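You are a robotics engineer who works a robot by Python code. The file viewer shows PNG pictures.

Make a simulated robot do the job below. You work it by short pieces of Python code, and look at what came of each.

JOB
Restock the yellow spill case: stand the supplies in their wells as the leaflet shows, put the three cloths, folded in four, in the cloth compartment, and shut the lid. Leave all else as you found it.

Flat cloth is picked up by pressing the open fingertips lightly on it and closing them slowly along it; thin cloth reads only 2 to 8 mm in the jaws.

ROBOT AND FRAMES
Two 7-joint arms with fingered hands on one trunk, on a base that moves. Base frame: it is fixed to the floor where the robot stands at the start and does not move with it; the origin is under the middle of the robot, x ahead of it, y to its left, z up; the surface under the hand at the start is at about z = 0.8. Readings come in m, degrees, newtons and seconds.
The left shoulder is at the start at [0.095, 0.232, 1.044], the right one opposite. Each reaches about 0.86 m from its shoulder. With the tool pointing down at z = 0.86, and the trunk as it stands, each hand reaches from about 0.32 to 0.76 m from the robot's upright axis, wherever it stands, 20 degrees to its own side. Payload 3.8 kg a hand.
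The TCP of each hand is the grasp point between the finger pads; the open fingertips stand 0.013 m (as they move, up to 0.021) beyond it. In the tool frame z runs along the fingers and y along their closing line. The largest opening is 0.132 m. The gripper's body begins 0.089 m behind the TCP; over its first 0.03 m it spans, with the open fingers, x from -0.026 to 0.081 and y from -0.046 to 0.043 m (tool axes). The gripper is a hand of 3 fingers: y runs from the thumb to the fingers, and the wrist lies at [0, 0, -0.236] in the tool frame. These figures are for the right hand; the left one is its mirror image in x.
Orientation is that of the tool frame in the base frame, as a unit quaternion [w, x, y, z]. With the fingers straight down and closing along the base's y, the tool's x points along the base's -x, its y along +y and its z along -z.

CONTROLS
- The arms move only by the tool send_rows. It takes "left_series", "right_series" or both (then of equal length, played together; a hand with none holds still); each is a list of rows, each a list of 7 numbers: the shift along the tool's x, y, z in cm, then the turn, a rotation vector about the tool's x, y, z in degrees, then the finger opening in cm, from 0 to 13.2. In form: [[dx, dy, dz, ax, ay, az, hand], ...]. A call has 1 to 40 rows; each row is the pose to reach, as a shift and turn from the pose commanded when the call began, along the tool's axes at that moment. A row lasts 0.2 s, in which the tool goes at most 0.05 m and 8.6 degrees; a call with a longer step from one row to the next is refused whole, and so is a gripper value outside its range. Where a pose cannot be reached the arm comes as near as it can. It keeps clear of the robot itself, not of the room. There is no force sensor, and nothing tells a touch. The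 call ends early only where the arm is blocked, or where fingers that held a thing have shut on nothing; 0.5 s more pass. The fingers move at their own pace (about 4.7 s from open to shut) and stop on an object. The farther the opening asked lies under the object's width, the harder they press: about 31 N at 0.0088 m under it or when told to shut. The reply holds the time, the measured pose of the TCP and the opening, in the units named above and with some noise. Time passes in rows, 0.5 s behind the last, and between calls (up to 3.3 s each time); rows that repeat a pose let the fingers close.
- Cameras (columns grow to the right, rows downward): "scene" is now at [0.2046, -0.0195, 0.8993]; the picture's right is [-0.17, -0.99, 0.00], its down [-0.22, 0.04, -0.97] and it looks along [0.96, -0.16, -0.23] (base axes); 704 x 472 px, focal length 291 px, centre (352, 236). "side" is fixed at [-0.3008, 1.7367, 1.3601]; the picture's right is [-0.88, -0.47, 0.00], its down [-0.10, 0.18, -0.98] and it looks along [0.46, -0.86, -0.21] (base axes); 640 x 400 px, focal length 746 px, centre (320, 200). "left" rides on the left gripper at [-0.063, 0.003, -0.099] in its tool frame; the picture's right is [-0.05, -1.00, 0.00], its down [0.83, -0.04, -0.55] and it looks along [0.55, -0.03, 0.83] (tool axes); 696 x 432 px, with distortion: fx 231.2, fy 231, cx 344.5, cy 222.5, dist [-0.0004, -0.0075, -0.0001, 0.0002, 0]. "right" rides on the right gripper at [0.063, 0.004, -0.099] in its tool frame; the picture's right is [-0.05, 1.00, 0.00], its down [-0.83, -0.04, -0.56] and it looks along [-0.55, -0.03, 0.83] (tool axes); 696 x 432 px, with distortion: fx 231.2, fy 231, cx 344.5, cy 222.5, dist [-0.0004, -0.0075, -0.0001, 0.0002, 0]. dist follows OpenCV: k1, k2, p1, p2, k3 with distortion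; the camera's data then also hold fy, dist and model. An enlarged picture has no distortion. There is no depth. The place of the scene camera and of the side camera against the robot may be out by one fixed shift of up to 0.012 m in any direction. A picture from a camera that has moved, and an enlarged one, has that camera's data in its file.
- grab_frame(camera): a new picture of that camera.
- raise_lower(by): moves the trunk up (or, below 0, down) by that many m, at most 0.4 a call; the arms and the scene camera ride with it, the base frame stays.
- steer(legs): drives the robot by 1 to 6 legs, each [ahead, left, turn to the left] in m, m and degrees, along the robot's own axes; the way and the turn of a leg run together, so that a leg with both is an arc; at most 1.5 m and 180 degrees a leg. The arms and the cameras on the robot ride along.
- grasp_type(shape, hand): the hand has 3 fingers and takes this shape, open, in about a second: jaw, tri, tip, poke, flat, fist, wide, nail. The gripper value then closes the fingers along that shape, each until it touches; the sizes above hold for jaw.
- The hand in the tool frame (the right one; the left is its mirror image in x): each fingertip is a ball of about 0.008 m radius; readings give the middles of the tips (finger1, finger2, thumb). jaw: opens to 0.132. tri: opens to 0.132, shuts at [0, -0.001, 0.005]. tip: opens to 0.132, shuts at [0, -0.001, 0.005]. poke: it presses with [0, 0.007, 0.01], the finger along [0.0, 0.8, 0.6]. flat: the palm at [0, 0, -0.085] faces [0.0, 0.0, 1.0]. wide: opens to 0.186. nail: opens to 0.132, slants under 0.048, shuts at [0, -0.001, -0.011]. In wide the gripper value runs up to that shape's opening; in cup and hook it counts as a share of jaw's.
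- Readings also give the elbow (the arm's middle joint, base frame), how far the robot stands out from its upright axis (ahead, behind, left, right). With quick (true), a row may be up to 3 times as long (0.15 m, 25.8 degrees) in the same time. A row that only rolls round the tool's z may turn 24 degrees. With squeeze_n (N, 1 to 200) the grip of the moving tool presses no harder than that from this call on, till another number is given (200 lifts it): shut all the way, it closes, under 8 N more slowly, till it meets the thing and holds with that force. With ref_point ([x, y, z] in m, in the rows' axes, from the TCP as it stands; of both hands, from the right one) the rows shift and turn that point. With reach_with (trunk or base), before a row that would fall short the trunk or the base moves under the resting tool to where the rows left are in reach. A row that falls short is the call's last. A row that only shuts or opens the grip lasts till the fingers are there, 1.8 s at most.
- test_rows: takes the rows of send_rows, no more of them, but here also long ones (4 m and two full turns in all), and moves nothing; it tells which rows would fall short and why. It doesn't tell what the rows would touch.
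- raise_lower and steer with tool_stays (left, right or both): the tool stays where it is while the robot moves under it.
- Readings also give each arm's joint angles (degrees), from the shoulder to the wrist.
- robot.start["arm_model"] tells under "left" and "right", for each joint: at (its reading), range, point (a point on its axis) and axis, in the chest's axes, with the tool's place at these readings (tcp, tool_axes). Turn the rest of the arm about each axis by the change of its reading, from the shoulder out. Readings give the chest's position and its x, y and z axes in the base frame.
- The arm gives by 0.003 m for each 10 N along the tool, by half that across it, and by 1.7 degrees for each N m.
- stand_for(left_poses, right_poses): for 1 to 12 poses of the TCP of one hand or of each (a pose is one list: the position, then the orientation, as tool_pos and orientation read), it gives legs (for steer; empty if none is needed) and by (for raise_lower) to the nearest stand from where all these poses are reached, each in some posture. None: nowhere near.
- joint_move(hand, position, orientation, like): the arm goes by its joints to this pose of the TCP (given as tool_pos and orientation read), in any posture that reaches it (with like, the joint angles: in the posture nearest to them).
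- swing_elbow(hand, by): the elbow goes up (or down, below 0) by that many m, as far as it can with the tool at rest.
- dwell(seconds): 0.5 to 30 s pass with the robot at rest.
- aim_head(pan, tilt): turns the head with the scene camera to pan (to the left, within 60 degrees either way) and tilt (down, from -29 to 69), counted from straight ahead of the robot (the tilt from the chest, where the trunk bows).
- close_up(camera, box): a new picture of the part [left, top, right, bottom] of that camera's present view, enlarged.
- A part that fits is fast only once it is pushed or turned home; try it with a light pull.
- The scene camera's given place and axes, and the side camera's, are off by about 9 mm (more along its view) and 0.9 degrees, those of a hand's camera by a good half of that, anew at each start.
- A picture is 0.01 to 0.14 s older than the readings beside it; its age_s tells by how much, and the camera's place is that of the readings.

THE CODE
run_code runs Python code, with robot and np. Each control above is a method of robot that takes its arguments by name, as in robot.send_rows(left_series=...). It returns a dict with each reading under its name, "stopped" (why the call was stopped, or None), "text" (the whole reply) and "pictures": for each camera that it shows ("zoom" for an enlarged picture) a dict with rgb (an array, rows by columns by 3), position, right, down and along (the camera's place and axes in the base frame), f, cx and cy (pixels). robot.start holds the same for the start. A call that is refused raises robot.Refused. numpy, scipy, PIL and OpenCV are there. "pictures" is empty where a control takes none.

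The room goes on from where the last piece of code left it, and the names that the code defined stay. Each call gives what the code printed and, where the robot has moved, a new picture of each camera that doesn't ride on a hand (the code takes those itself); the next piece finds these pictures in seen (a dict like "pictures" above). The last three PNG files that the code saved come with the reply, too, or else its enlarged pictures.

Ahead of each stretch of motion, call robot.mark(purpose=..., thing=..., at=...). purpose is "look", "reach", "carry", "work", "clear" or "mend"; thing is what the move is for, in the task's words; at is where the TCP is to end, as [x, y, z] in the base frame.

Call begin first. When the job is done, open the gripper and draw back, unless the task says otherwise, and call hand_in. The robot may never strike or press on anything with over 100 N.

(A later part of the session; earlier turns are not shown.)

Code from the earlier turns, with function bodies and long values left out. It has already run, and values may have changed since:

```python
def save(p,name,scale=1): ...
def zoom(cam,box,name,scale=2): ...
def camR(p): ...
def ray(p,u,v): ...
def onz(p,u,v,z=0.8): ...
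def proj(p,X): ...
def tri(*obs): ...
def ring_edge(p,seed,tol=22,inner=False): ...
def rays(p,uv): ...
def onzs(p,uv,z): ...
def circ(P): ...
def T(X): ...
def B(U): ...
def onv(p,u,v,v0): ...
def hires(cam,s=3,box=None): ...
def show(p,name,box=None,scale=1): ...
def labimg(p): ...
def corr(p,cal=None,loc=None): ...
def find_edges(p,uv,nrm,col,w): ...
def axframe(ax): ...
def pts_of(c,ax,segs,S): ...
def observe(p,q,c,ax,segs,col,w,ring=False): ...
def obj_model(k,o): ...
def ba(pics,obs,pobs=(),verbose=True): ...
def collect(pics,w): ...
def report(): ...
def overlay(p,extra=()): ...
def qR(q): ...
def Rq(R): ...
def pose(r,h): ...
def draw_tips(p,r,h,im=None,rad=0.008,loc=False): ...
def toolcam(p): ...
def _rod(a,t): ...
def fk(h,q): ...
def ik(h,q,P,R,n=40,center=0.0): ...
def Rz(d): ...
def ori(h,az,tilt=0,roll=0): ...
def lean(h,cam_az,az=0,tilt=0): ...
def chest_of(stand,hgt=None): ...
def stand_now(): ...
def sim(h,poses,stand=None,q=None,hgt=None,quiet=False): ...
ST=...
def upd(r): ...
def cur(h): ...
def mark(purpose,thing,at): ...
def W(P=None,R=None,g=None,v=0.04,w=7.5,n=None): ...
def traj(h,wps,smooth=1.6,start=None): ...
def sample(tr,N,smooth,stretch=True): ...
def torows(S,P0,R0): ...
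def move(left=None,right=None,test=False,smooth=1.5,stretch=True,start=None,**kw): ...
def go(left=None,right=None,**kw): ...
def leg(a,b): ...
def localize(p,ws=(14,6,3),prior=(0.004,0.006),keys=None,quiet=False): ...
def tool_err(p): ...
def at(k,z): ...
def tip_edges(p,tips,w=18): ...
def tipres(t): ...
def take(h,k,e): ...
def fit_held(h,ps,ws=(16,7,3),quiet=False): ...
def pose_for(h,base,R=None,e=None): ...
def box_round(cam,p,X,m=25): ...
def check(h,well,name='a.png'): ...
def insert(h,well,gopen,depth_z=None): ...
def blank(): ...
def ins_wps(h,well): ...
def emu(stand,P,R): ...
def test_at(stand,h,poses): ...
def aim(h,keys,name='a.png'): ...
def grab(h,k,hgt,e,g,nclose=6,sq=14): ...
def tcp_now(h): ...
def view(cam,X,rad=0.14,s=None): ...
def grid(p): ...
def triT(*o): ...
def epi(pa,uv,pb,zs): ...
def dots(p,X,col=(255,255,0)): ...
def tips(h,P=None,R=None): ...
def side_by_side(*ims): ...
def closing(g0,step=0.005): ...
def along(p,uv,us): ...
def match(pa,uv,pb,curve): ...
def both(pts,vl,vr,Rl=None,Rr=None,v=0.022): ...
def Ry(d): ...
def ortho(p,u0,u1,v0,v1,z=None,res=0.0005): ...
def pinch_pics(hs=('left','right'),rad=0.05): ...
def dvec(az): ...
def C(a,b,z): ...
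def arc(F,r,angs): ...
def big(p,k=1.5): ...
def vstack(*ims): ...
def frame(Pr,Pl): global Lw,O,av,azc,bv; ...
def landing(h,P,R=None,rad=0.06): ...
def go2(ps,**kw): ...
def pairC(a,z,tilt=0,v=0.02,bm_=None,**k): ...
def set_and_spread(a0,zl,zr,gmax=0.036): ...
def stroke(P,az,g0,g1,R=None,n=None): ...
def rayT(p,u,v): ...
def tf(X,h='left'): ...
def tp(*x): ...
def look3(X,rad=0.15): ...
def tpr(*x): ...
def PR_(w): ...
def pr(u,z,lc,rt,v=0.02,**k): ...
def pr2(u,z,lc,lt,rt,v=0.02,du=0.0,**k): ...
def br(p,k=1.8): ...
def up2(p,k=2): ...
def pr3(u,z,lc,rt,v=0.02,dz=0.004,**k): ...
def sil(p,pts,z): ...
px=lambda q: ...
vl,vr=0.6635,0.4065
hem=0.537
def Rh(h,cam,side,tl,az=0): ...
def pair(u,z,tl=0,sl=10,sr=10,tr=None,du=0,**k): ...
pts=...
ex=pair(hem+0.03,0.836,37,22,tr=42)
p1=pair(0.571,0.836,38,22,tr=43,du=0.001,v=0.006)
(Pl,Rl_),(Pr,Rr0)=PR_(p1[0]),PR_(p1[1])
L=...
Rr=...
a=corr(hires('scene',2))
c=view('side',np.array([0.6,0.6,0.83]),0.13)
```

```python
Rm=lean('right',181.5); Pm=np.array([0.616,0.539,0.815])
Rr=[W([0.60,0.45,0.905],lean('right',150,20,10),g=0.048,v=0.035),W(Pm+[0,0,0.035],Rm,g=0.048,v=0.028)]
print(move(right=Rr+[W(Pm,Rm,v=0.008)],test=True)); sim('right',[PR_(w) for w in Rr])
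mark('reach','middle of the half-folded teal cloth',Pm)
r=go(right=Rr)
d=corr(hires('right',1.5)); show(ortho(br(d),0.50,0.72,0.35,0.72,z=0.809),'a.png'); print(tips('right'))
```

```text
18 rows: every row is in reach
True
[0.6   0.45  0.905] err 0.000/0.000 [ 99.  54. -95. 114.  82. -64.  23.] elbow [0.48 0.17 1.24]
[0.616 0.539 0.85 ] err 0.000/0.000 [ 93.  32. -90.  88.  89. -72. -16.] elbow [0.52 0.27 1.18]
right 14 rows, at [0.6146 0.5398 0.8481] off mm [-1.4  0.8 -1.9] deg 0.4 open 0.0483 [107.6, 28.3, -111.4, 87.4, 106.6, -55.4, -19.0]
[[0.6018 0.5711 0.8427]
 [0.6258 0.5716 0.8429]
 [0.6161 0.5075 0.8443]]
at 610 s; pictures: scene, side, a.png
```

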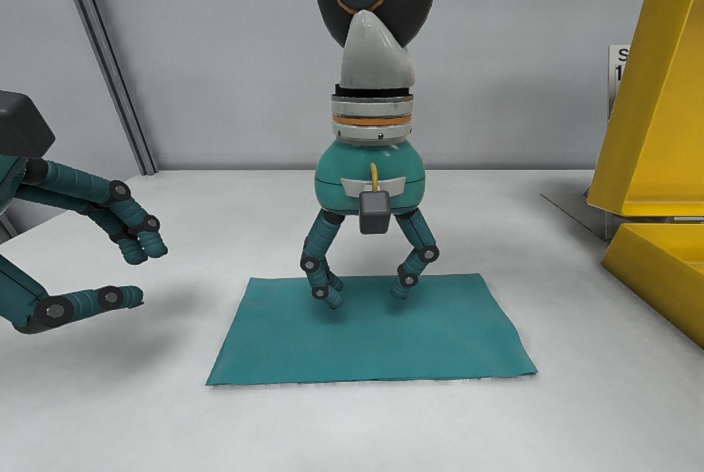

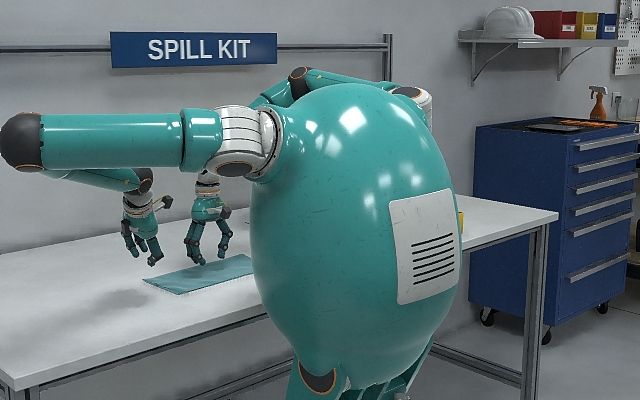

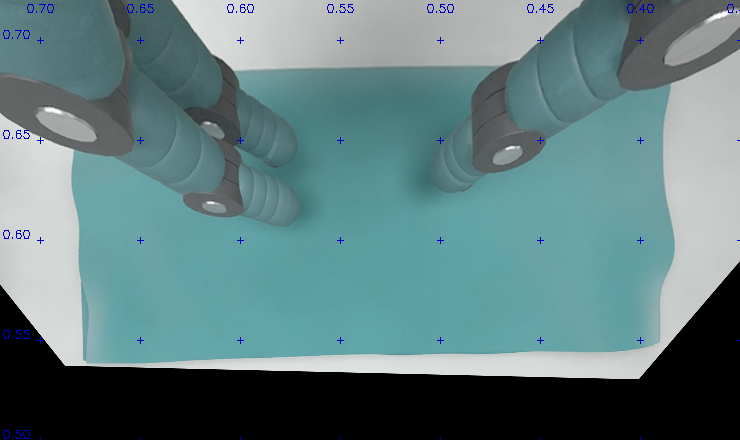

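```python
Pm=np.array([0.618,0.538,0.815])
def Rc_(t): return lean('right',90,180,t)
vc=0.108
up=[W(Pm+[0,0,0.02],Rm,v=0.012),W(Pm+[0,0,0.09],Rm,v=0.025),W(Pm+[-0.01,-0.01,0.19],Rm,v=0.03)]
car=[W([0.55,0.42,1.04],lean('right',140,180,6),v=0.04),W([0.47,0.29,1.05],lean('right',105,180,12),v=0.04),W([0.37,0.16,1.05],Rc_(14),v=0.035),W([0.337,vc,1.03],Rc_(14),v=0.025),W([0.337,vc,0.985],Rc_(14),v=0.02)]
print(move(right=[W(Pm,Rm)]+up+car,test=True))
mark('reach','middle of the half-folded teal cloth',Pm)
r=go(right=[W(Pm+[0,0,0.008],Rm,v=0.012),W(Pm,Rm,v=0.005),W(n=1)]+closing(0.048),smooth=0,squeeze_n=25)
a=view('scene',Pm,0.16); d=view('right',Pm,0.07,2.2); c=view('side',Pm,0.14)
show(side_by_side(grid(br(a)),grid(br(d))),'a.png'); show(grid(br(c)),'b.png')
```

```text
31 rows: every row is in reach
True
right 16 rows, at [0.619  0.5374 0.8173] off mm [ 1.  -0.6  2.3] deg 0.5 open 0.0085 [104.7, 26.4, -113.5, 85.0, 104.8, -51.9, -19.2]
at 615 s; pictures: scene, side, a.png, b.png
```

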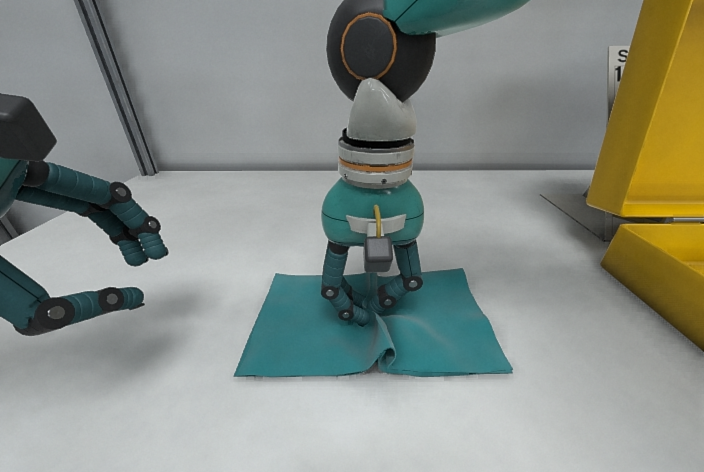

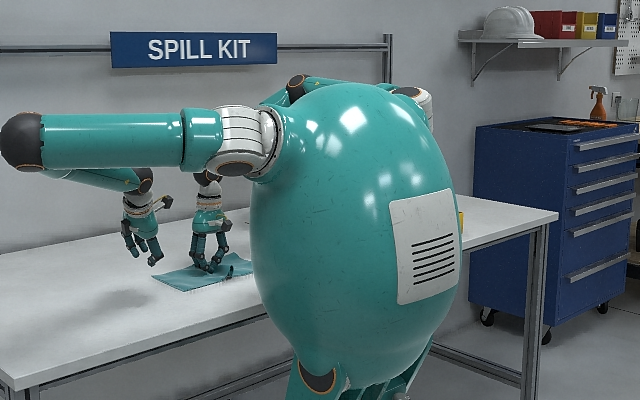

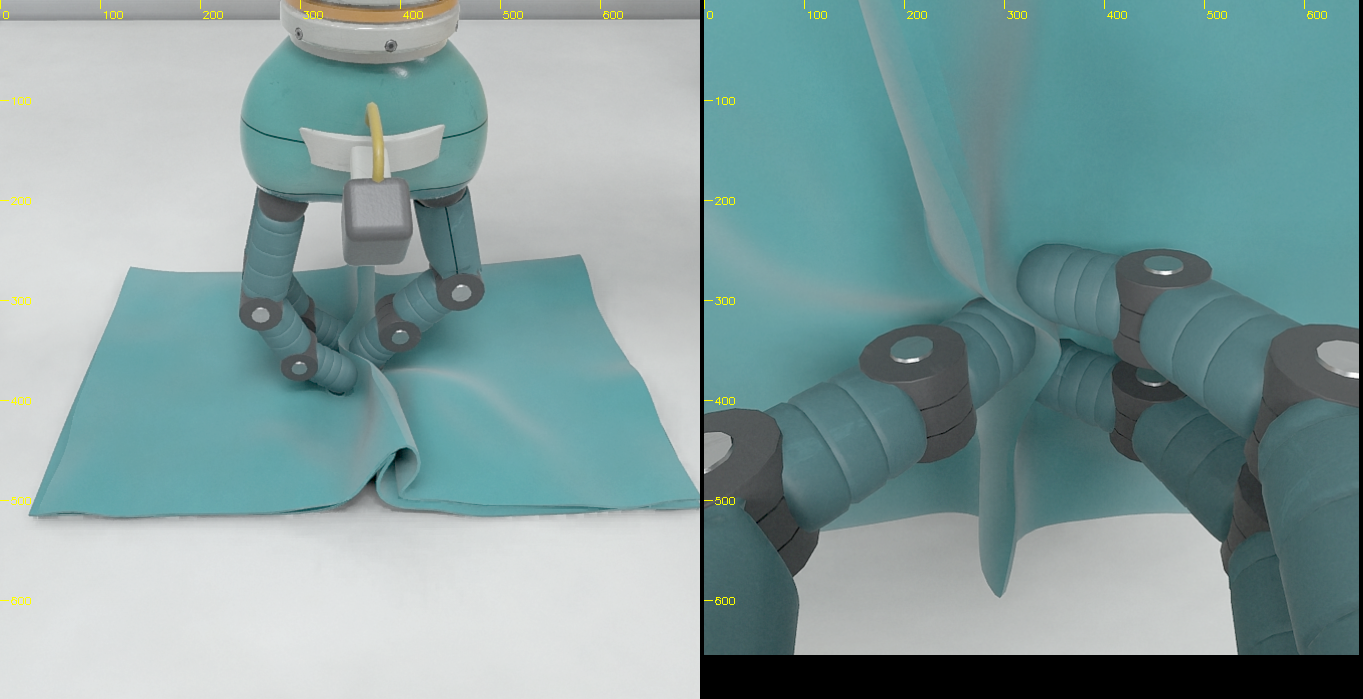

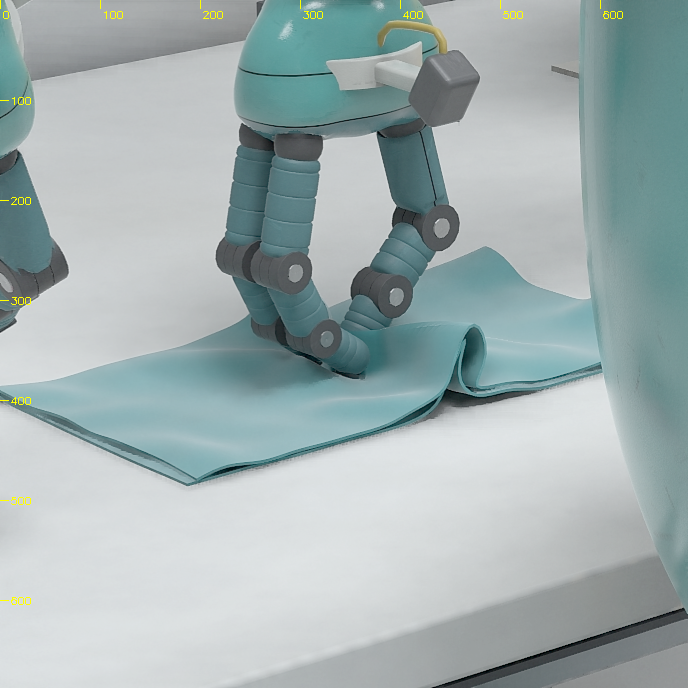

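```python
lay=[W([0.375,vc,0.95],Rc_(14),v=0.025),W([0.435,vc,0.919],Rc_(15),v=0.025),W([0.49,vc,0.904],Rc_(18),v=0.025),W([0.53,vc,0.899],Rc_(21),v=0.022),W([0.565,vc,0.893],Rc_(24),v=0.018),W([0.598,vc,0.880],Rc_(26),v=0.013)]
assert move(right=up+car,test=True)
mark('carry','teal cloth, folded in four, to the cloth compartment',[0.598,vc,0.88])
r=go(right=up,smooth=1.0)
g1=robot.grab_frame(camera='scene')['pictures']['scene']; g2=robot.grab_frame(camera='side')['pictures']['side']
op=[v for k,v in ST.items() if 'right' in k and ('open' in k or 'grip' in k)]
print([(k,v) for k,v in ST.items() if 'right' in k and ('open' in k or 'grip' in k)])
show(side_by_side(np.asarray(g1['rgb']),np.asarray(g2['rgb'])),'a.png')
print(move(right=car+lay,test=True))
```

```text
29 rows: every row is in reach
right 9 rows, at [0.6089 0.5286 1.0034] off mm [ 0.9  0.6 -1.6] deg 0.3 open 0.0075 [120.5, 39.2, -103.8, 94.0, 117.0, -68.3, -22.4]
[('right_opening', 0.0075)]
35 rows: every row is in reach
True
at 618 s; pictures: scene, side, a.png
```

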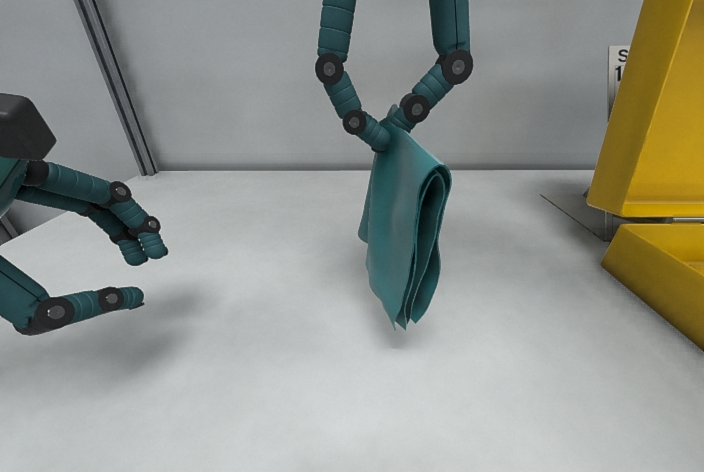

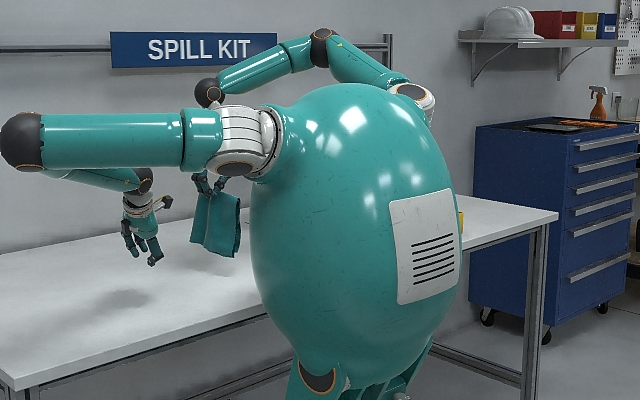

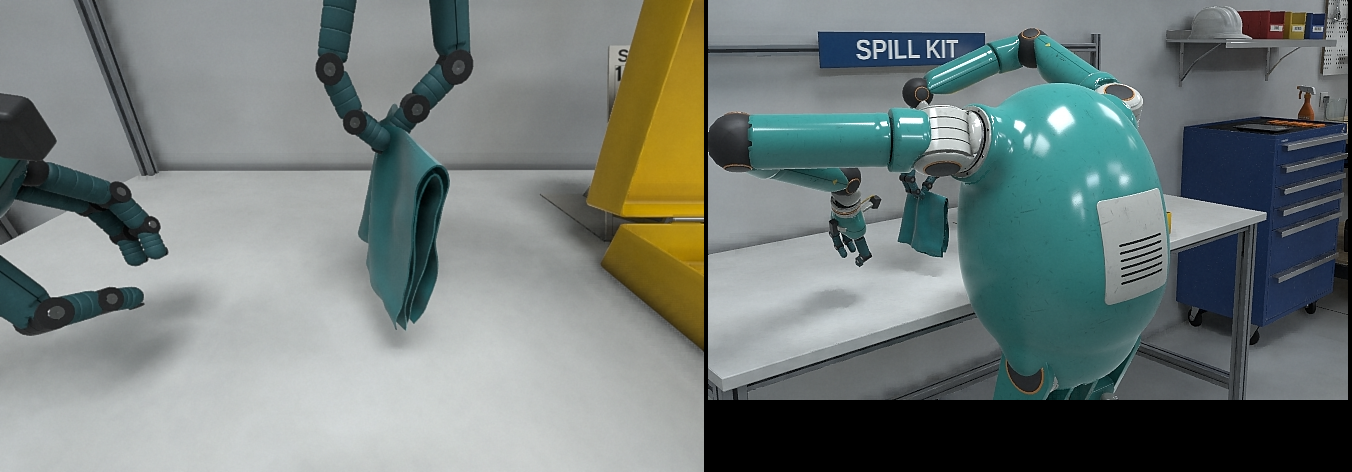

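```python
mark('carry','teal cloth, folded in four, to the cloth compartment',[0.598,vc,0.88])
r=go(right=car+lay,smooth=1.0)
upd(robot.aim_head(pan=-58,tilt=27))
X=np.array([0.54,0.11,0.87])
a=view('scene',X,0.17); d=corr(hires('right',1.6))
show(grid(br(a)),'a.png'); show(grid(br(d)),'b.png'); print(ST['right_opening'])
```

```text
right 35 rows, at [0.5948 0.1085 0.8802] off mm [-3.2  0.5  0.2] deg 0.4 open 0.0068 [93.9, 66.6, -116.2, 65.2, 123.0, -85.1, 6.3]
0.0068
at 627 s; pictures: scene, side, a.png, b.png
```

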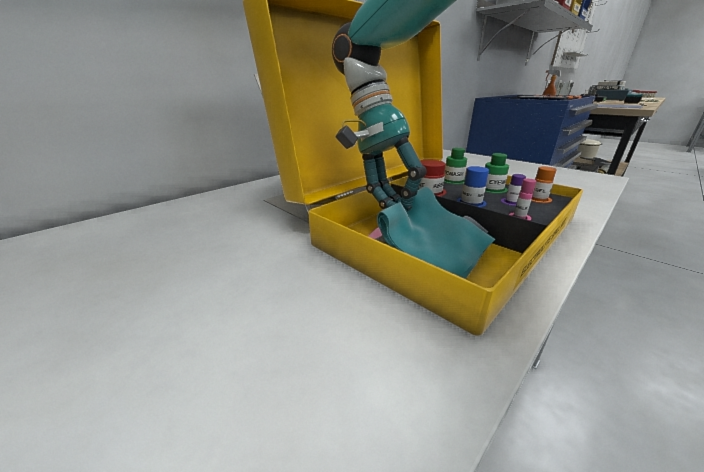

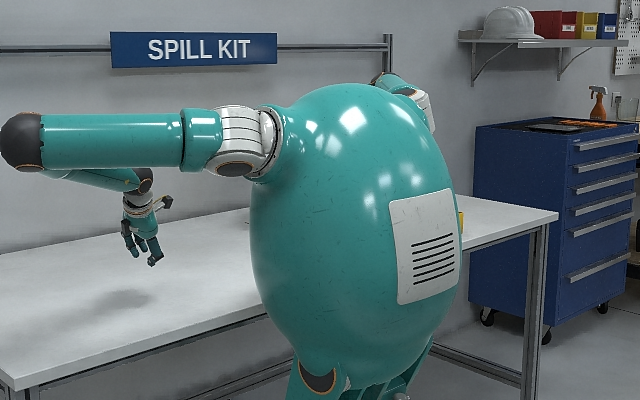

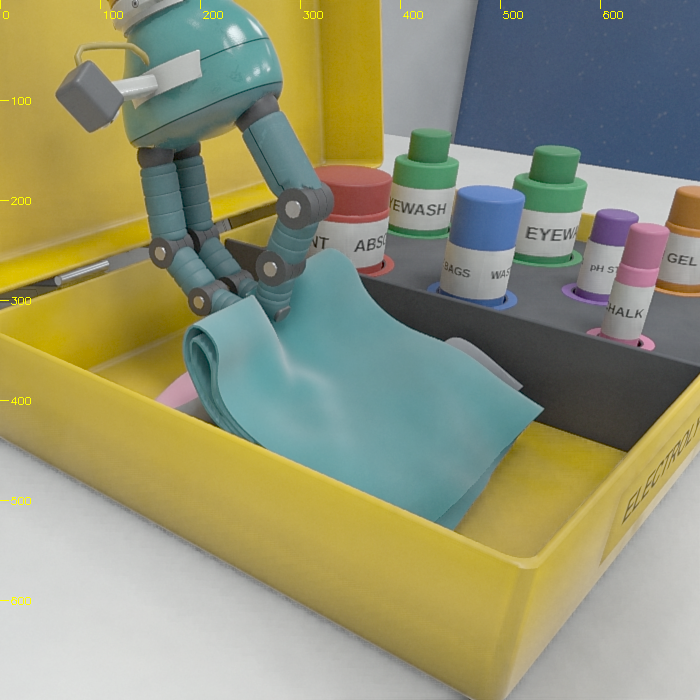

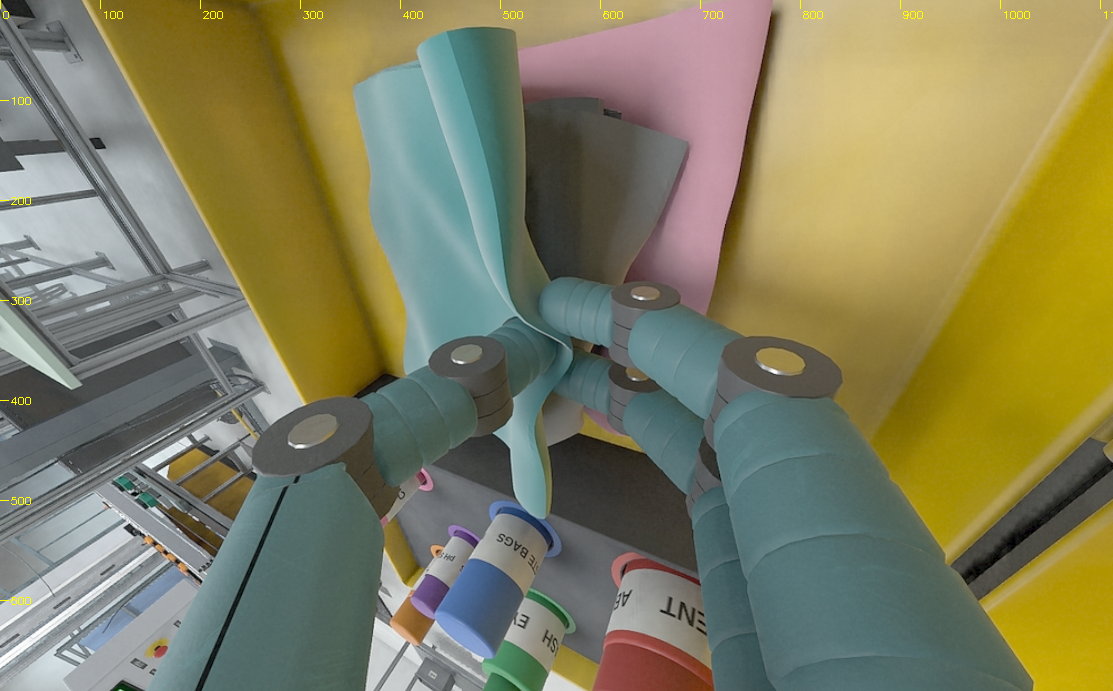

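```python
Rr=[W([0.612,vc,0.860],Rc_(25),v=0.010),W(g=0.028,n=1),W([0.630,vc,0.866],Rc_(19),v=0.008),W([0.648,vc,0.878],Rc_(13),v=0.009),W([0.640,vc,0.925],Rc_(8),v=0.02),W([0.58,0.115,0.985],lean('right',90,180,2),v=0.03)]
assert move(right=Rr,test=True)
mark('clear','let go of the teal cloth in the compartment',[0.58,0.115,0.985])
r=go(right=Rr,smooth=0.5)
X=np.array([0.55,0.11,0.85])
a=view('scene',X,0.17); d=corr(hires('right',2))
show(grid(br(a)),'a.png'); show(grid(br(d)),'b.png'); show(ortho(br(d),0.40,0.72,-0.02,0.23,z=0.845),'c.png')
```

```text
16 rows: every row is in reach
right 15 rows, at [0.5803 0.1145 0.9855] off mm [ 0.3 -0.5  0.5] deg 0.2 open 0.0286 [111.0, 93.3, -113.0, 100.1, 108.2, -74.7, 21.5]
at 630 s; pictures: scene, side, a.png, b.png, c.png
```

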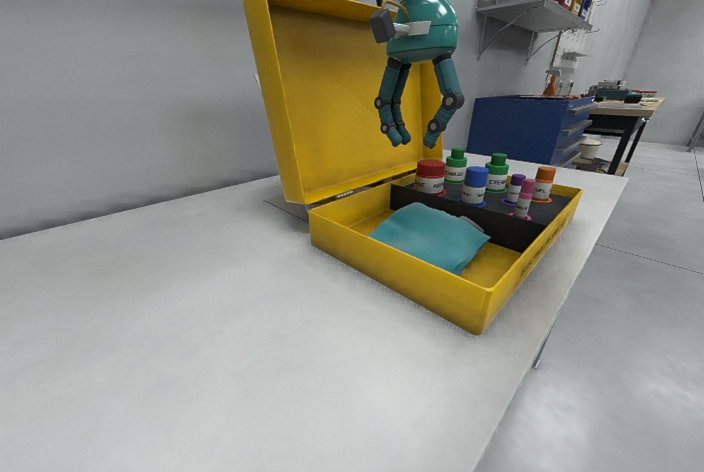

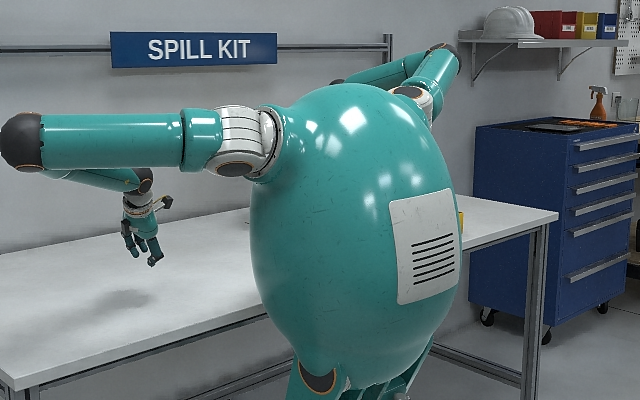

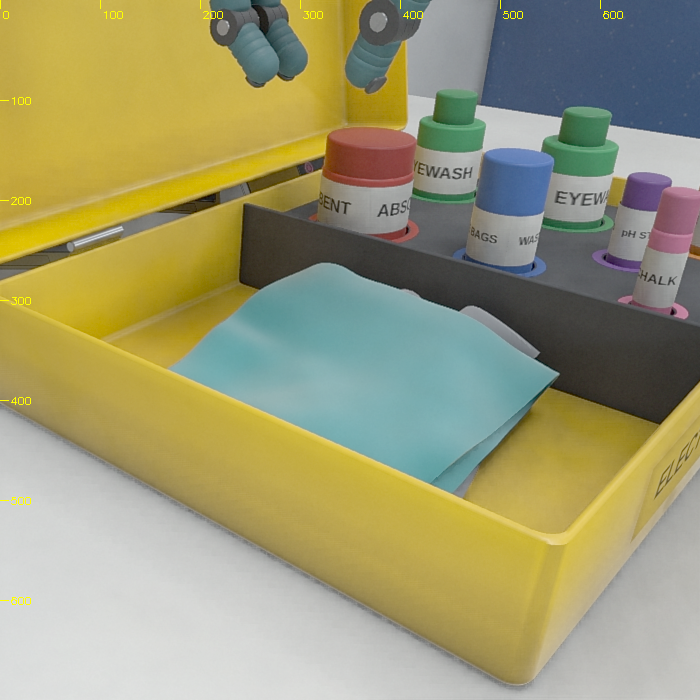

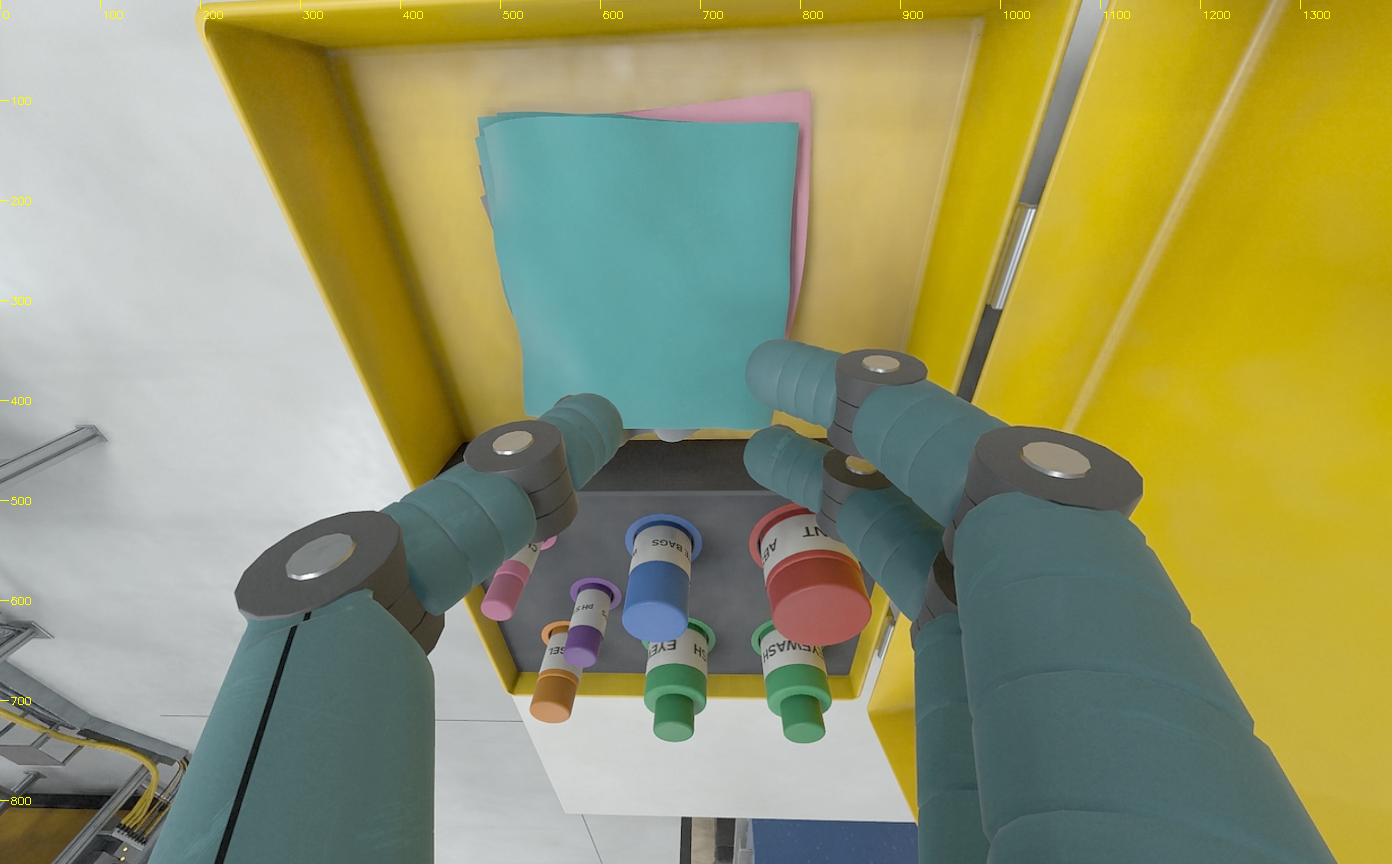

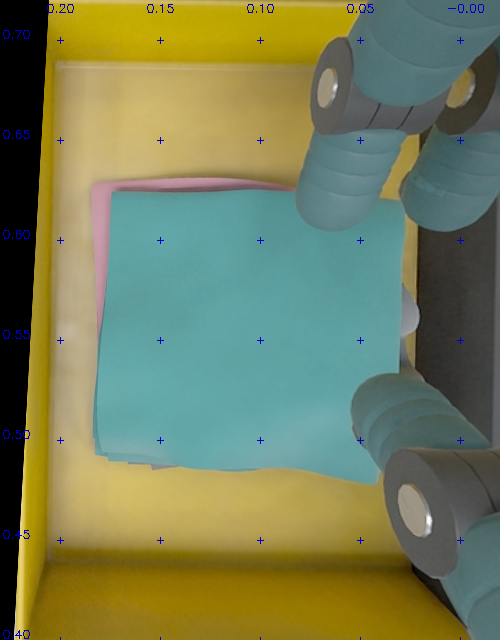

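```python
print('near -v corner',triT((a,558,373),(d,525,413)))
print('far -v corner',match(a,(325,264),d,[(772,428),(778,380),(786,330)]))
print('grey puff',match(a,(470,307),d,[(530,420),(600,432),(672,441)]))
print('teal -v edge',[match(a,uv,d,[(525,413),(620,428),(772,428)]) for uv in [(400,288),(460,310),(510,342)]])
mark('look','lid of the spill case',cur('right')[0])
upd(robot.aim_head(pan=-52,tilt=8))
a=corr(hires('scene',3,[150,20,600,440])); c=view('side',np.array([0.76,0.0,1.1]),0.25)
show(grid(br(a)),'a.png'); show(grid(br(c)),'b.png')
```

```text
near -v corner (array([0.4745, 0.0395, 0.8376]), [0.0003, 0.0003])
far -v corner (array([0.6175, 0.0323, 0.8541]), [0.0025, 0.0025])
grey puff (array([0.525 , 0.0359, 0.8564]), [0.0002, 0.0002])
teal -v edge [(array([0.5646, 0.0369, 0.8559]), [0.0002, 0.0002]), (array([0.5293, 0.0377, 0.8539]), [0.0001, 0.0001]), (array([0.5011, 0.0379, 0.8448]), [0.0002, 0.0002])]
at 631 s; pictures: scene, side, a.png, b.png
```

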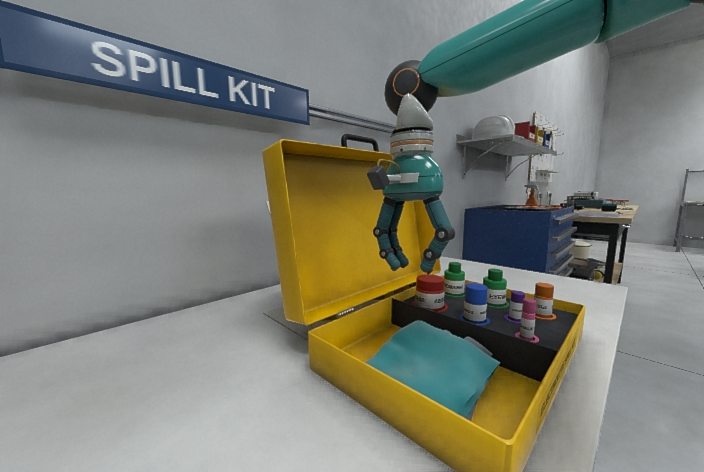

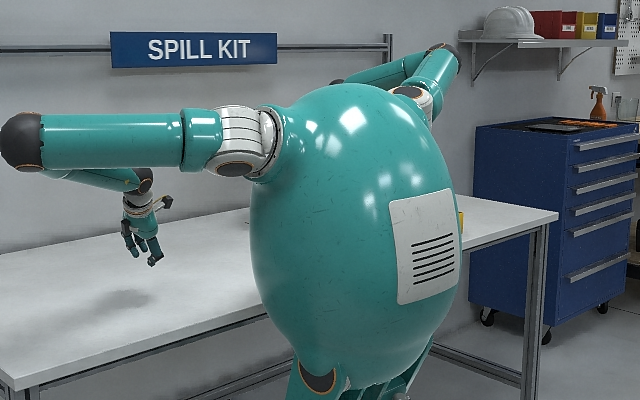

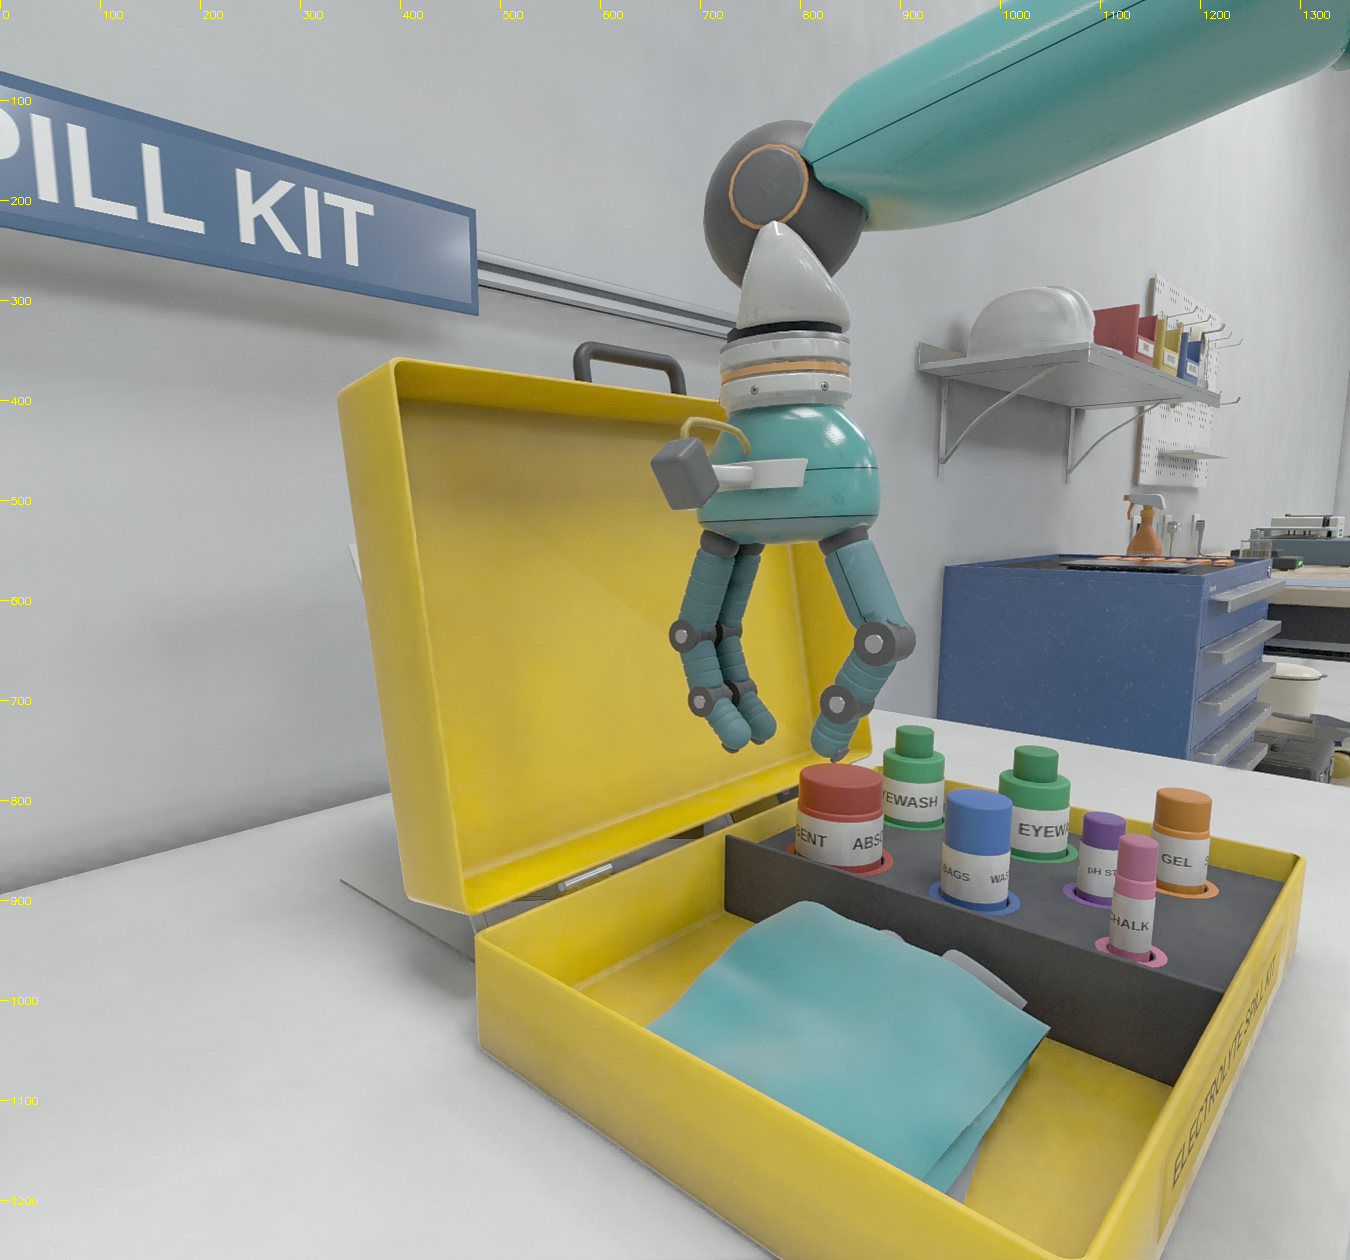

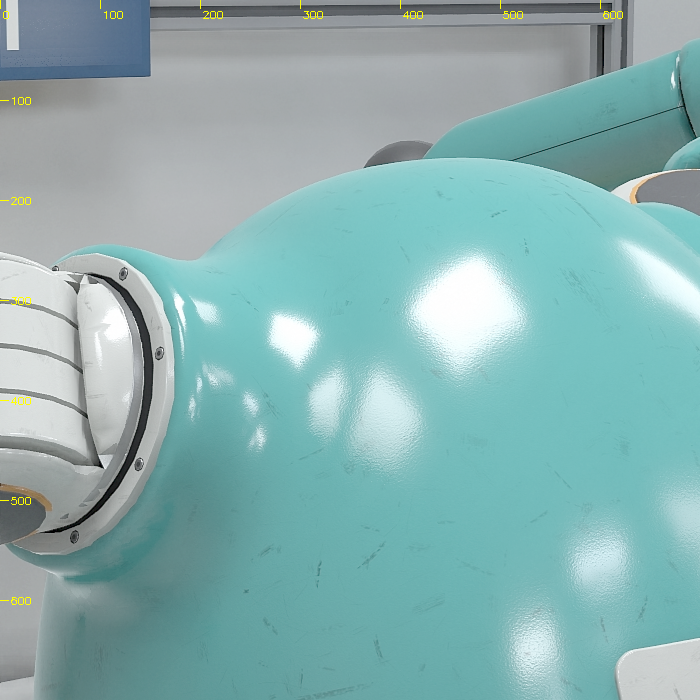

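```python
def onv(p,u,v,vv):
    o,dd=rayT(p,u,v); return o+dd*(vv-o[1])/dd[1]
z1=corr(hires('scene',6,[325,115,395,170])); z2=corr(hires('scene',6,[275,285,375,385])); z3=corr(hires('scene',6,[250,125,310,175]))
show(side_by_side(grid(br(z1)),grid(br(z3))),'a.png'); show(grid(br(z2)),'b.png')
print('base corner bottom',T(onz(a,479,1045,0.8034)))
for vv in (0.213,0.218):
  for n,uv in dict(rimtop=(393,359),backtop=(337,392),rimbot=(468,912),backbot=(408,897),basetop=(477,932)).items(): print(vv,n,onv(a,*uv,vv))
print('hinge',triT((a,562,887),(d,1026,205)),triT((a,610,868),(d,996,307)))
print('base rim corners',triT((a,480,933),(d,1075,0)), triT((a,1303,857),(d,510,693)),triT((a,880,768),(d,862,697)))
print(T(onz(d,203,22,0.867)),T(onz(d,510,693,0.867)),T(onz(d,862,697,0.867)),T(onz(d,1075,5,0.867)))
```

```text
base corner bottom [0.709  0.208  0.8034]
0.213 rimtop [0.7558 0.213  1.1668]
0.213 backtop [0.8134 0.213  1.1561]
0.213 rimbot [0.7081 0.213  0.8821]
0.213 backbot [0.7646 0.213  0.8727]
0.213 basetop [0.7009 0.213  0.8734]
0.218 rimtop [0.748  0.218  1.1653]
0.218 backtop [0.8045 0.218  1.1548]
0.218 rimbot [0.7013 0.218  0.8861]
0.218 backbot [0.7567 0.218  0.8768]
0.218 basetop [0.6942 0.218  0.8776]
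hinge (array([0.7095, 0.1437, 0.8725]), [0.0006, 0.0006]) (array([0.7101, 0.1036, 0.8719]), [0.0002, 0.0002])
base rim corners (array([0.7093, 0.2034, 0.8657]), [0.0013, 0.0013]) (array([ 0.4051, -0.2208,  0.8665]), [0.0, 0.0]) (array([ 0.7108, -0.2492,  0.8562]), [0.002, 0.002])
[0.4145 0.2131 0.867 ] [ 0.4055 -0.2199  0.867 ] [ 0.7053 -0.2253  0.867 ] [0.7077 0.2012 0.867 ]
at 631 s; pictures: a.png, b.png
```

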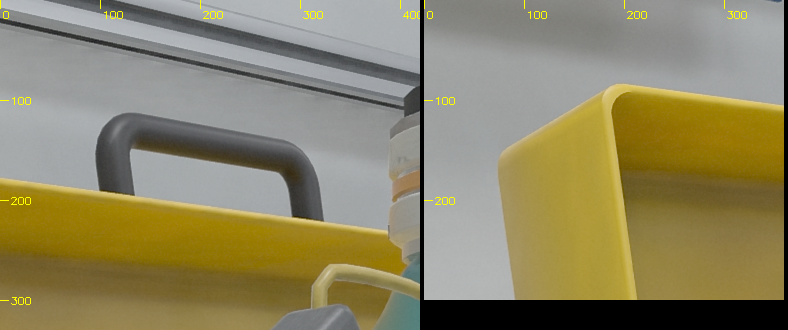

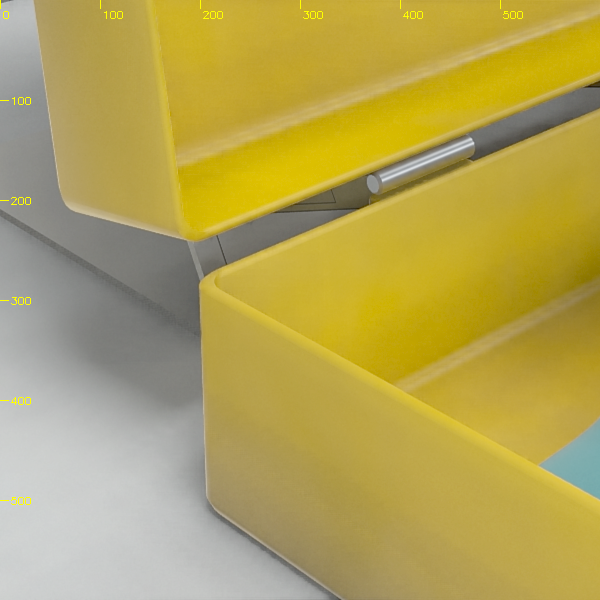

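```python
def onu(p,u,v,uu):
    o,dd=rayT(p,u,v); return o+dd*(uu-o[0])/dd[0]
for uu in (0.78,0.79,0.80,0.81):
    p1=onu(z1,112,128,uu+0.001); p2=onu(z1,300,157,uu-0.001); print(uu,p1,p2,(p1+p2)/2,'dia',np.linalg.norm(onu(z1,210,127,uu)-onu(z1,207,161,uu)))
for vv in (0.205,0.208): print([onv(z3,*uv,vv) for uv in [(185,85),(73,155)]])
# top rim line against the handle
for uv in [(0,178),(200,207),(390,232)]: print(onu(z1,*uv,0.76))
```

```text
0.78 [0.781  0.0533 1.1946] [ 0.779  -0.041   1.1957] [0.78   0.0062 1.1951] dia 0.011632547357529012
0.79 [0.791  0.0435 1.1971] [ 0.789  -0.0531  1.1982] [ 0.79   -0.0048  1.1976] dia 0.011906996727151337
0.8 [0.801  0.0336 1.1996] [ 0.799  -0.0652  1.2007] [ 0.8    -0.0158  1.2001] dia 0.012181446096773447
0.81 [0.811  0.0238 1.2021] [ 0.809  -0.0773  1.2033] [ 0.81   -0.0268  1.2027] dia 0.01245589546639553
[array([0.7686, 0.205 , 1.1701]), array([0.8281, 0.205 , 1.158 ])]
[array([0.7639, 0.208 , 1.1692]), array([0.8228, 0.208 , 1.1572])]
[0.76   0.1205 1.1695]
[0.76   0.0336 1.1692]
[ 0.76   -0.0707  1.1698]
at 631 s; pictures: none, as the robot has not moved
```

```python
Hn=np.array([0.710,0.872]); bar0=np.array([0.797,1.199]); vb=-0.004
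def lid_pose(phi,Hn,rad,dz=0.005,t=None,yaw=-1.0,side=4):
    t=np.interp(phi,[5,20,40,60,80,105],[72,63,50,40,36,36]) if t is None else t
    R=Rz(yaw)@Rh('right',90,-side*np.interp(phi,[40,100],[0,1]),t)
    bar=np.array([Hn[0]-rad*np.cos(np.radians(phi)),vb,Hn[1]+rad*np.sin(np.radians(phi))])
    return bar+dz*R[:,2],R
rad=np.linalg.norm(bar0-Hn); phi0=np.degrees(np.arctan2(bar0[1]-Hn[1],Hn[0]-bar0[0])); print(rad,phi0)
P0,R0=lid_pose(phi0,Hn,rad); print(np.round(R0,2))
app=[W([0.62,0.07,1.13],Rh('right',90,-2,14),g=0.028),W([0.70,0.015,1.235],Rh('right',90,-4,30),g=0.028),W(P0-0.06*R0[:,2],R0,g=0.028,v=0.025)]
arc=[W(*lid_pose(p,Hn,rad),v=0.03) for p in [phi0,95,85,75,65,55,45,35,25,15,8,5]]
print(move(right=app+arc[:1],test=True))
sim('right',[PR_(w) for w in app+arc])
print(move(right=app[1:]+arc,test=True))
```

```text
0.33837553103024465 104.89869543440032
[[ 0.04  0.81  0.59]
 [ 1.    0.   -0.07]
 [-0.06  0.59 -0.81]]
14 rows: every row is in reach
True
[0.62 0.07 1.13] err 0.000/0.000 [105. 101. -84.  94. 103. -86.  16.] elbow [0.27 0.02 1.3 ]
[0.7   0.015 1.235] err 0.000/0.000 [108.  93. -75.  71.  97. -84.   3.] elbow [0.31 0.04 1.31]
[ 0.7648 -0.0003  1.2434] err 0.000/0.000 [105.  84. -72.  55.  94. -78.  -3.] elbow [0.36 0.06 1.31]
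[ 0.7999 -0.0043  1.195 ] err 0.000/0.000 [ 99.  79. -70.  49.  94. -73.  -5.] elbow [0.39 0.07 1.29]
[ 0.7424 -0.0043  1.205 ] err 0.000/0.000 [ 95.  91. -66.  67.  95. -74.   2.] elbow [0.33 0.04 1.29]
[ 0.6834 -0.0043  1.205 ] err 0.000/0.000 [ 91. 102. -64.  82.  99. -73.   5.] elbow [0.26 0.02 1.29]
[ 0.6254 -0.0042  1.1949] err 0.000/0.000 [ 87. 115. -65.  95. 105. -67.   6.] elbow [0.2  0.01 1.3 ]
[ 0.5701 -0.0042  1.1748] err 0.000/0.000 [ 88. 127. -72. 106. 109. -59.   4.] elbow [0.13 0.02 1.31]
[ 0.5193 -0.0041  1.1455] err 0.000/0.000 [ 94. 139. -83. 117. 110. -50.  -1.] elbow [0.06 0.04 1.29]
[ 0.4744 -0.0041  1.1079] err 0.030/0.030 [ 81. 145. -87. 125. 109. -29.  -2.] elbow [0.04 0.06 1.32]
[ 0.4368 -0.0041  1.0631] err 0.045/0.057 [  72.  145. -100.  122.  162.  -17.  -63.] elbow [0.04 0.07 1.34]
[ 0.4076 -0.0041  1.0125] err 0.062/0.062 [  82.  145. -115.  125.  162.  -10.  -72.] elbow [0.03 0.06 1.31]
[ 0.3877 -0.0041  0.9575] err 0.084/0.084 [  93.  145. -130.  122.  162.   -8.  -80.] elbow [0.03 0.05 1.27]
[ 0.3796 -0.0041  0.9174] err 0.142/0.142 [ 100.  145. -141.  117.  162.  -13. -108.] elbow [0.02 0.05 1.25]
[ 0.3777 -0.0041  0.8999] err 0.134/0.134 [ 105.  145. -145.  116.  162.  -12. -106.] elbow [0.03 0.05 1.23]
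34 rows: every row is in reach
True
at 631 s; pictures: scene, side
```

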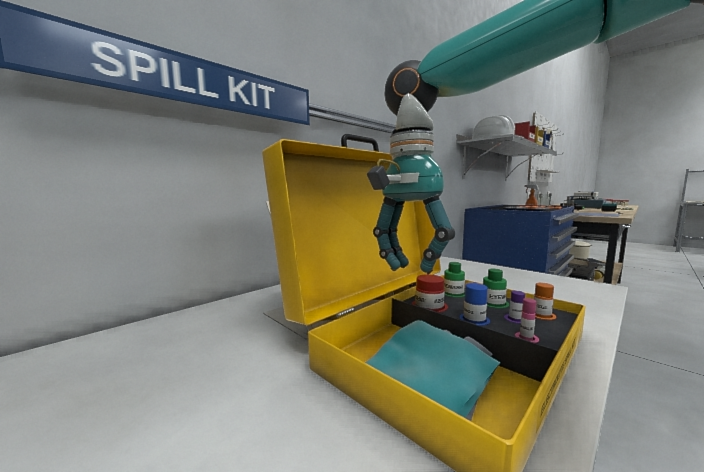

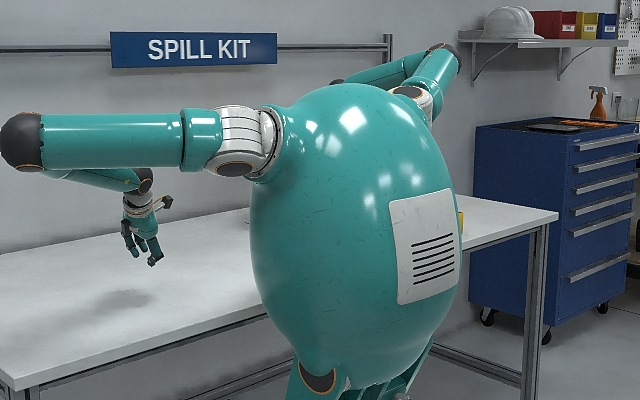

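```python
for sched in ([50,42,34,30,30,35],[45,36,28,24,27,35]):
    def lid_pose(phi,Hn,rad,dz=0.005,t=None,yaw=-1.0,side=4):
        t=np.interp(phi,[5,20,40,60,80,105],sched) if t is None else t
        R=Rz(yaw)@Rh('right',90,-side*np.interp(phi,[40,100],[0,1]),t)
        bar=np.array([Hn[0]-rad*np.cos(np.radians(phi)),vb,Hn[1]+rad*np.sin(np.radians(phi))])
        return bar+dz*R[:,2],R
    arc=[W(*lid_pose(p,Hn,rad),v=0.03) for p in [phi0,95,85,75,65,55,45,35,25,15,8,3]]
    sim('right',[PR_(w) for w in app+arc])
    print(move(right=app[1:]+arc,test=True))
```

```text
[0.62 0.07 1.13] err 0.000/0.000 [105. 101. -84.  94. 103. -86.  16.] elbow [0.27 0.02 1.3 ]
[0.7   0.015 1.235] err 0.000/0.000 [108.  93. -75.  71.  97. -84.   3.] elbow [0.31 0.04 1.31]
[ 0.7648 -0.0003  1.2434] err 0.000/0.000 [105.  84. -72.  55.  94. -78.  -3.] elbow [0.36 0.06 1.31]
[ 0.7999 -0.0043  1.1949] err 0.000/0.000 [ 99.  78. -70.  47.  93. -74.  -6.] elbow [0.39 0.08 1.29]
[ 0.7422 -0.0043  1.2049] err 0.000/0.000 [ 98.  89. -68.  64.  94. -78.   0.] elbow [0.34 0.04 1.29]
[ 0.6831 -0.0043  1.2048] err 0.000/0.000 [ 95.  99. -66.  77.  98. -80.   4.] elbow [0.28 0.02 1.3 ]
[ 0.6249 -0.0042  1.1945] err 0.000/0.000 [ 91. 109. -65.  89. 103. -78.   5.] elbow [0.23 0.01 1.3 ]
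[ 0.5695 -0.0042  1.1743] err 0.000/0.000 [ 88. 121. -68. 100. 108. -72.   4.] elbow [0.16 0.02 1.31]
[ 0.5185 -0.0041  1.1449] err 0.000/0.000 [ 91. 132. -76. 110. 111. -65.   2.] elbow [0.1  0.03 1.3 ]
[ 0.4735 -0.0041  1.1071] err 0.000/0.000 [ 95. 142. -86. 119. 110. -58.  -3.] elbow [0.05 0.04 1.29]
[ 0.4358 -0.0041  1.062 ] err 0.027/0.027 [ 78. 145. -89. 125. 111. -37.  -5.] elbow [0.04 0.07 1.33]
[ 0.4065 -0.0041  1.0112] err 0.026/0.048 [ 58. 145. -97. 124. 162. -17. -63.] elbow [0.07 0.08 1.37]
[ 0.3867 -0.0041  0.956 ] err 0.019/0.020 [  73.  145. -116.  127.  162.   -9.  -74.] elbow [0.04 0.07 1.33]
[ 0.3787 -0.0041  0.9158] err 0.025/0.025 [  86.  145. -131.  124.  162.   -7.  -83.] elbow [0.03 0.06 1.29]
[ 0.3759 -0.0041  0.8865] err 0.028/0.028 [  94.  145. -141.  121.  162.   -6.  -87.] elbow [0.02 0.05 1.26]
34 rows: every row is in reach
True
[0.62 0.07 1.13] err 0.000/0.000 [105. 101. -84.  94. 103. -86.  16.] elbow [0.27 0.02 1.3 ]
[0.7   0.015 1.235] err 0.000/0.000 [108.  93. -75.  71.  97. -84.   3.] elbow [0.31 0.04 1.31]
[ 0.7648 -0.0003  1.2434] err 0.000/0.000 [105.  84. -72.  55.  94. -78.  -3.] elbow [0.36 0.06 1.31]
[ 0.7999 -0.0043  1.1949] err 0.000/0.000 [ 99.  78. -70.  47.  93. -74.  -6.] elbow [0.39 0.08 1.29]
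[ 0.7421 -0.0043  1.2048] err 0.000/0.000 [ 98.  88. -68.  62.  94. -80.  -1.] elbow [0.34 0.05 1.29]
[ 0.6829 -0.0043  1.2047] err 0.000/0.000 [ 97.  97. -67.  74.  97. -83.   3.] elbow [0.29 0.03 1.3 ]
[ 0.6246 -0.0042  1.1944] err 0.000/0.000 [ 94. 107. -67.  85. 102. -84.   5.] elbow [0.24 0.01 1.3 ]
[ 0.5691 -0.0042  1.1741] err 0.000/0.000 [ 90. 117. -67.  96. 107. -80.   5.] elbow [0.18 0.01 1.3 ]
[ 0.518  -0.0041  1.1447] err 0.000/0.000 [ 89. 128. -73. 106. 111. -73.   2.] elbow [0.12 0.02 1.31]
[ 0.473  -0.0041  1.1068] err 0.000/0.000 [ 92. 138. -83. 116. 111. -64.  -1.] elbow [0.07 0.04 1.3 ]
[ 0.4353 -0.004   1.0618] err 0.010/0.010 [ 76. 145. -85. 123. 116. -44.  -9.] elbow [0.04 0.07 1.34]
[ 0.4061 -0.004   1.0109] err 0.047/0.047 [ 46. 145. -86. 126. 135. -12. -29.] elbow [0.09 0.09 1.4 ]
[ 0.3863 -0.0041  0.9557] err 0.006/0.012 [  64.  145. -110.  128.  162.  -10.  -71.] elbow [0.05 0.08 1.35]
[ 0.3783 -0.0041  0.9154] err 0.075/0.075 [  79.  145. -128.  126.  162.   -6.  -98.] elbow [0.03 0.06 1.31]
[ 0.3756 -0.0041  0.8862] err 0.077/0.077 [  90.  145. -139.  123.  162.   -5. -104.] elbow [0.02 0.06 1.28]
34 rows: every row is in reach
True
at 631 s; pictures: scene, side
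```

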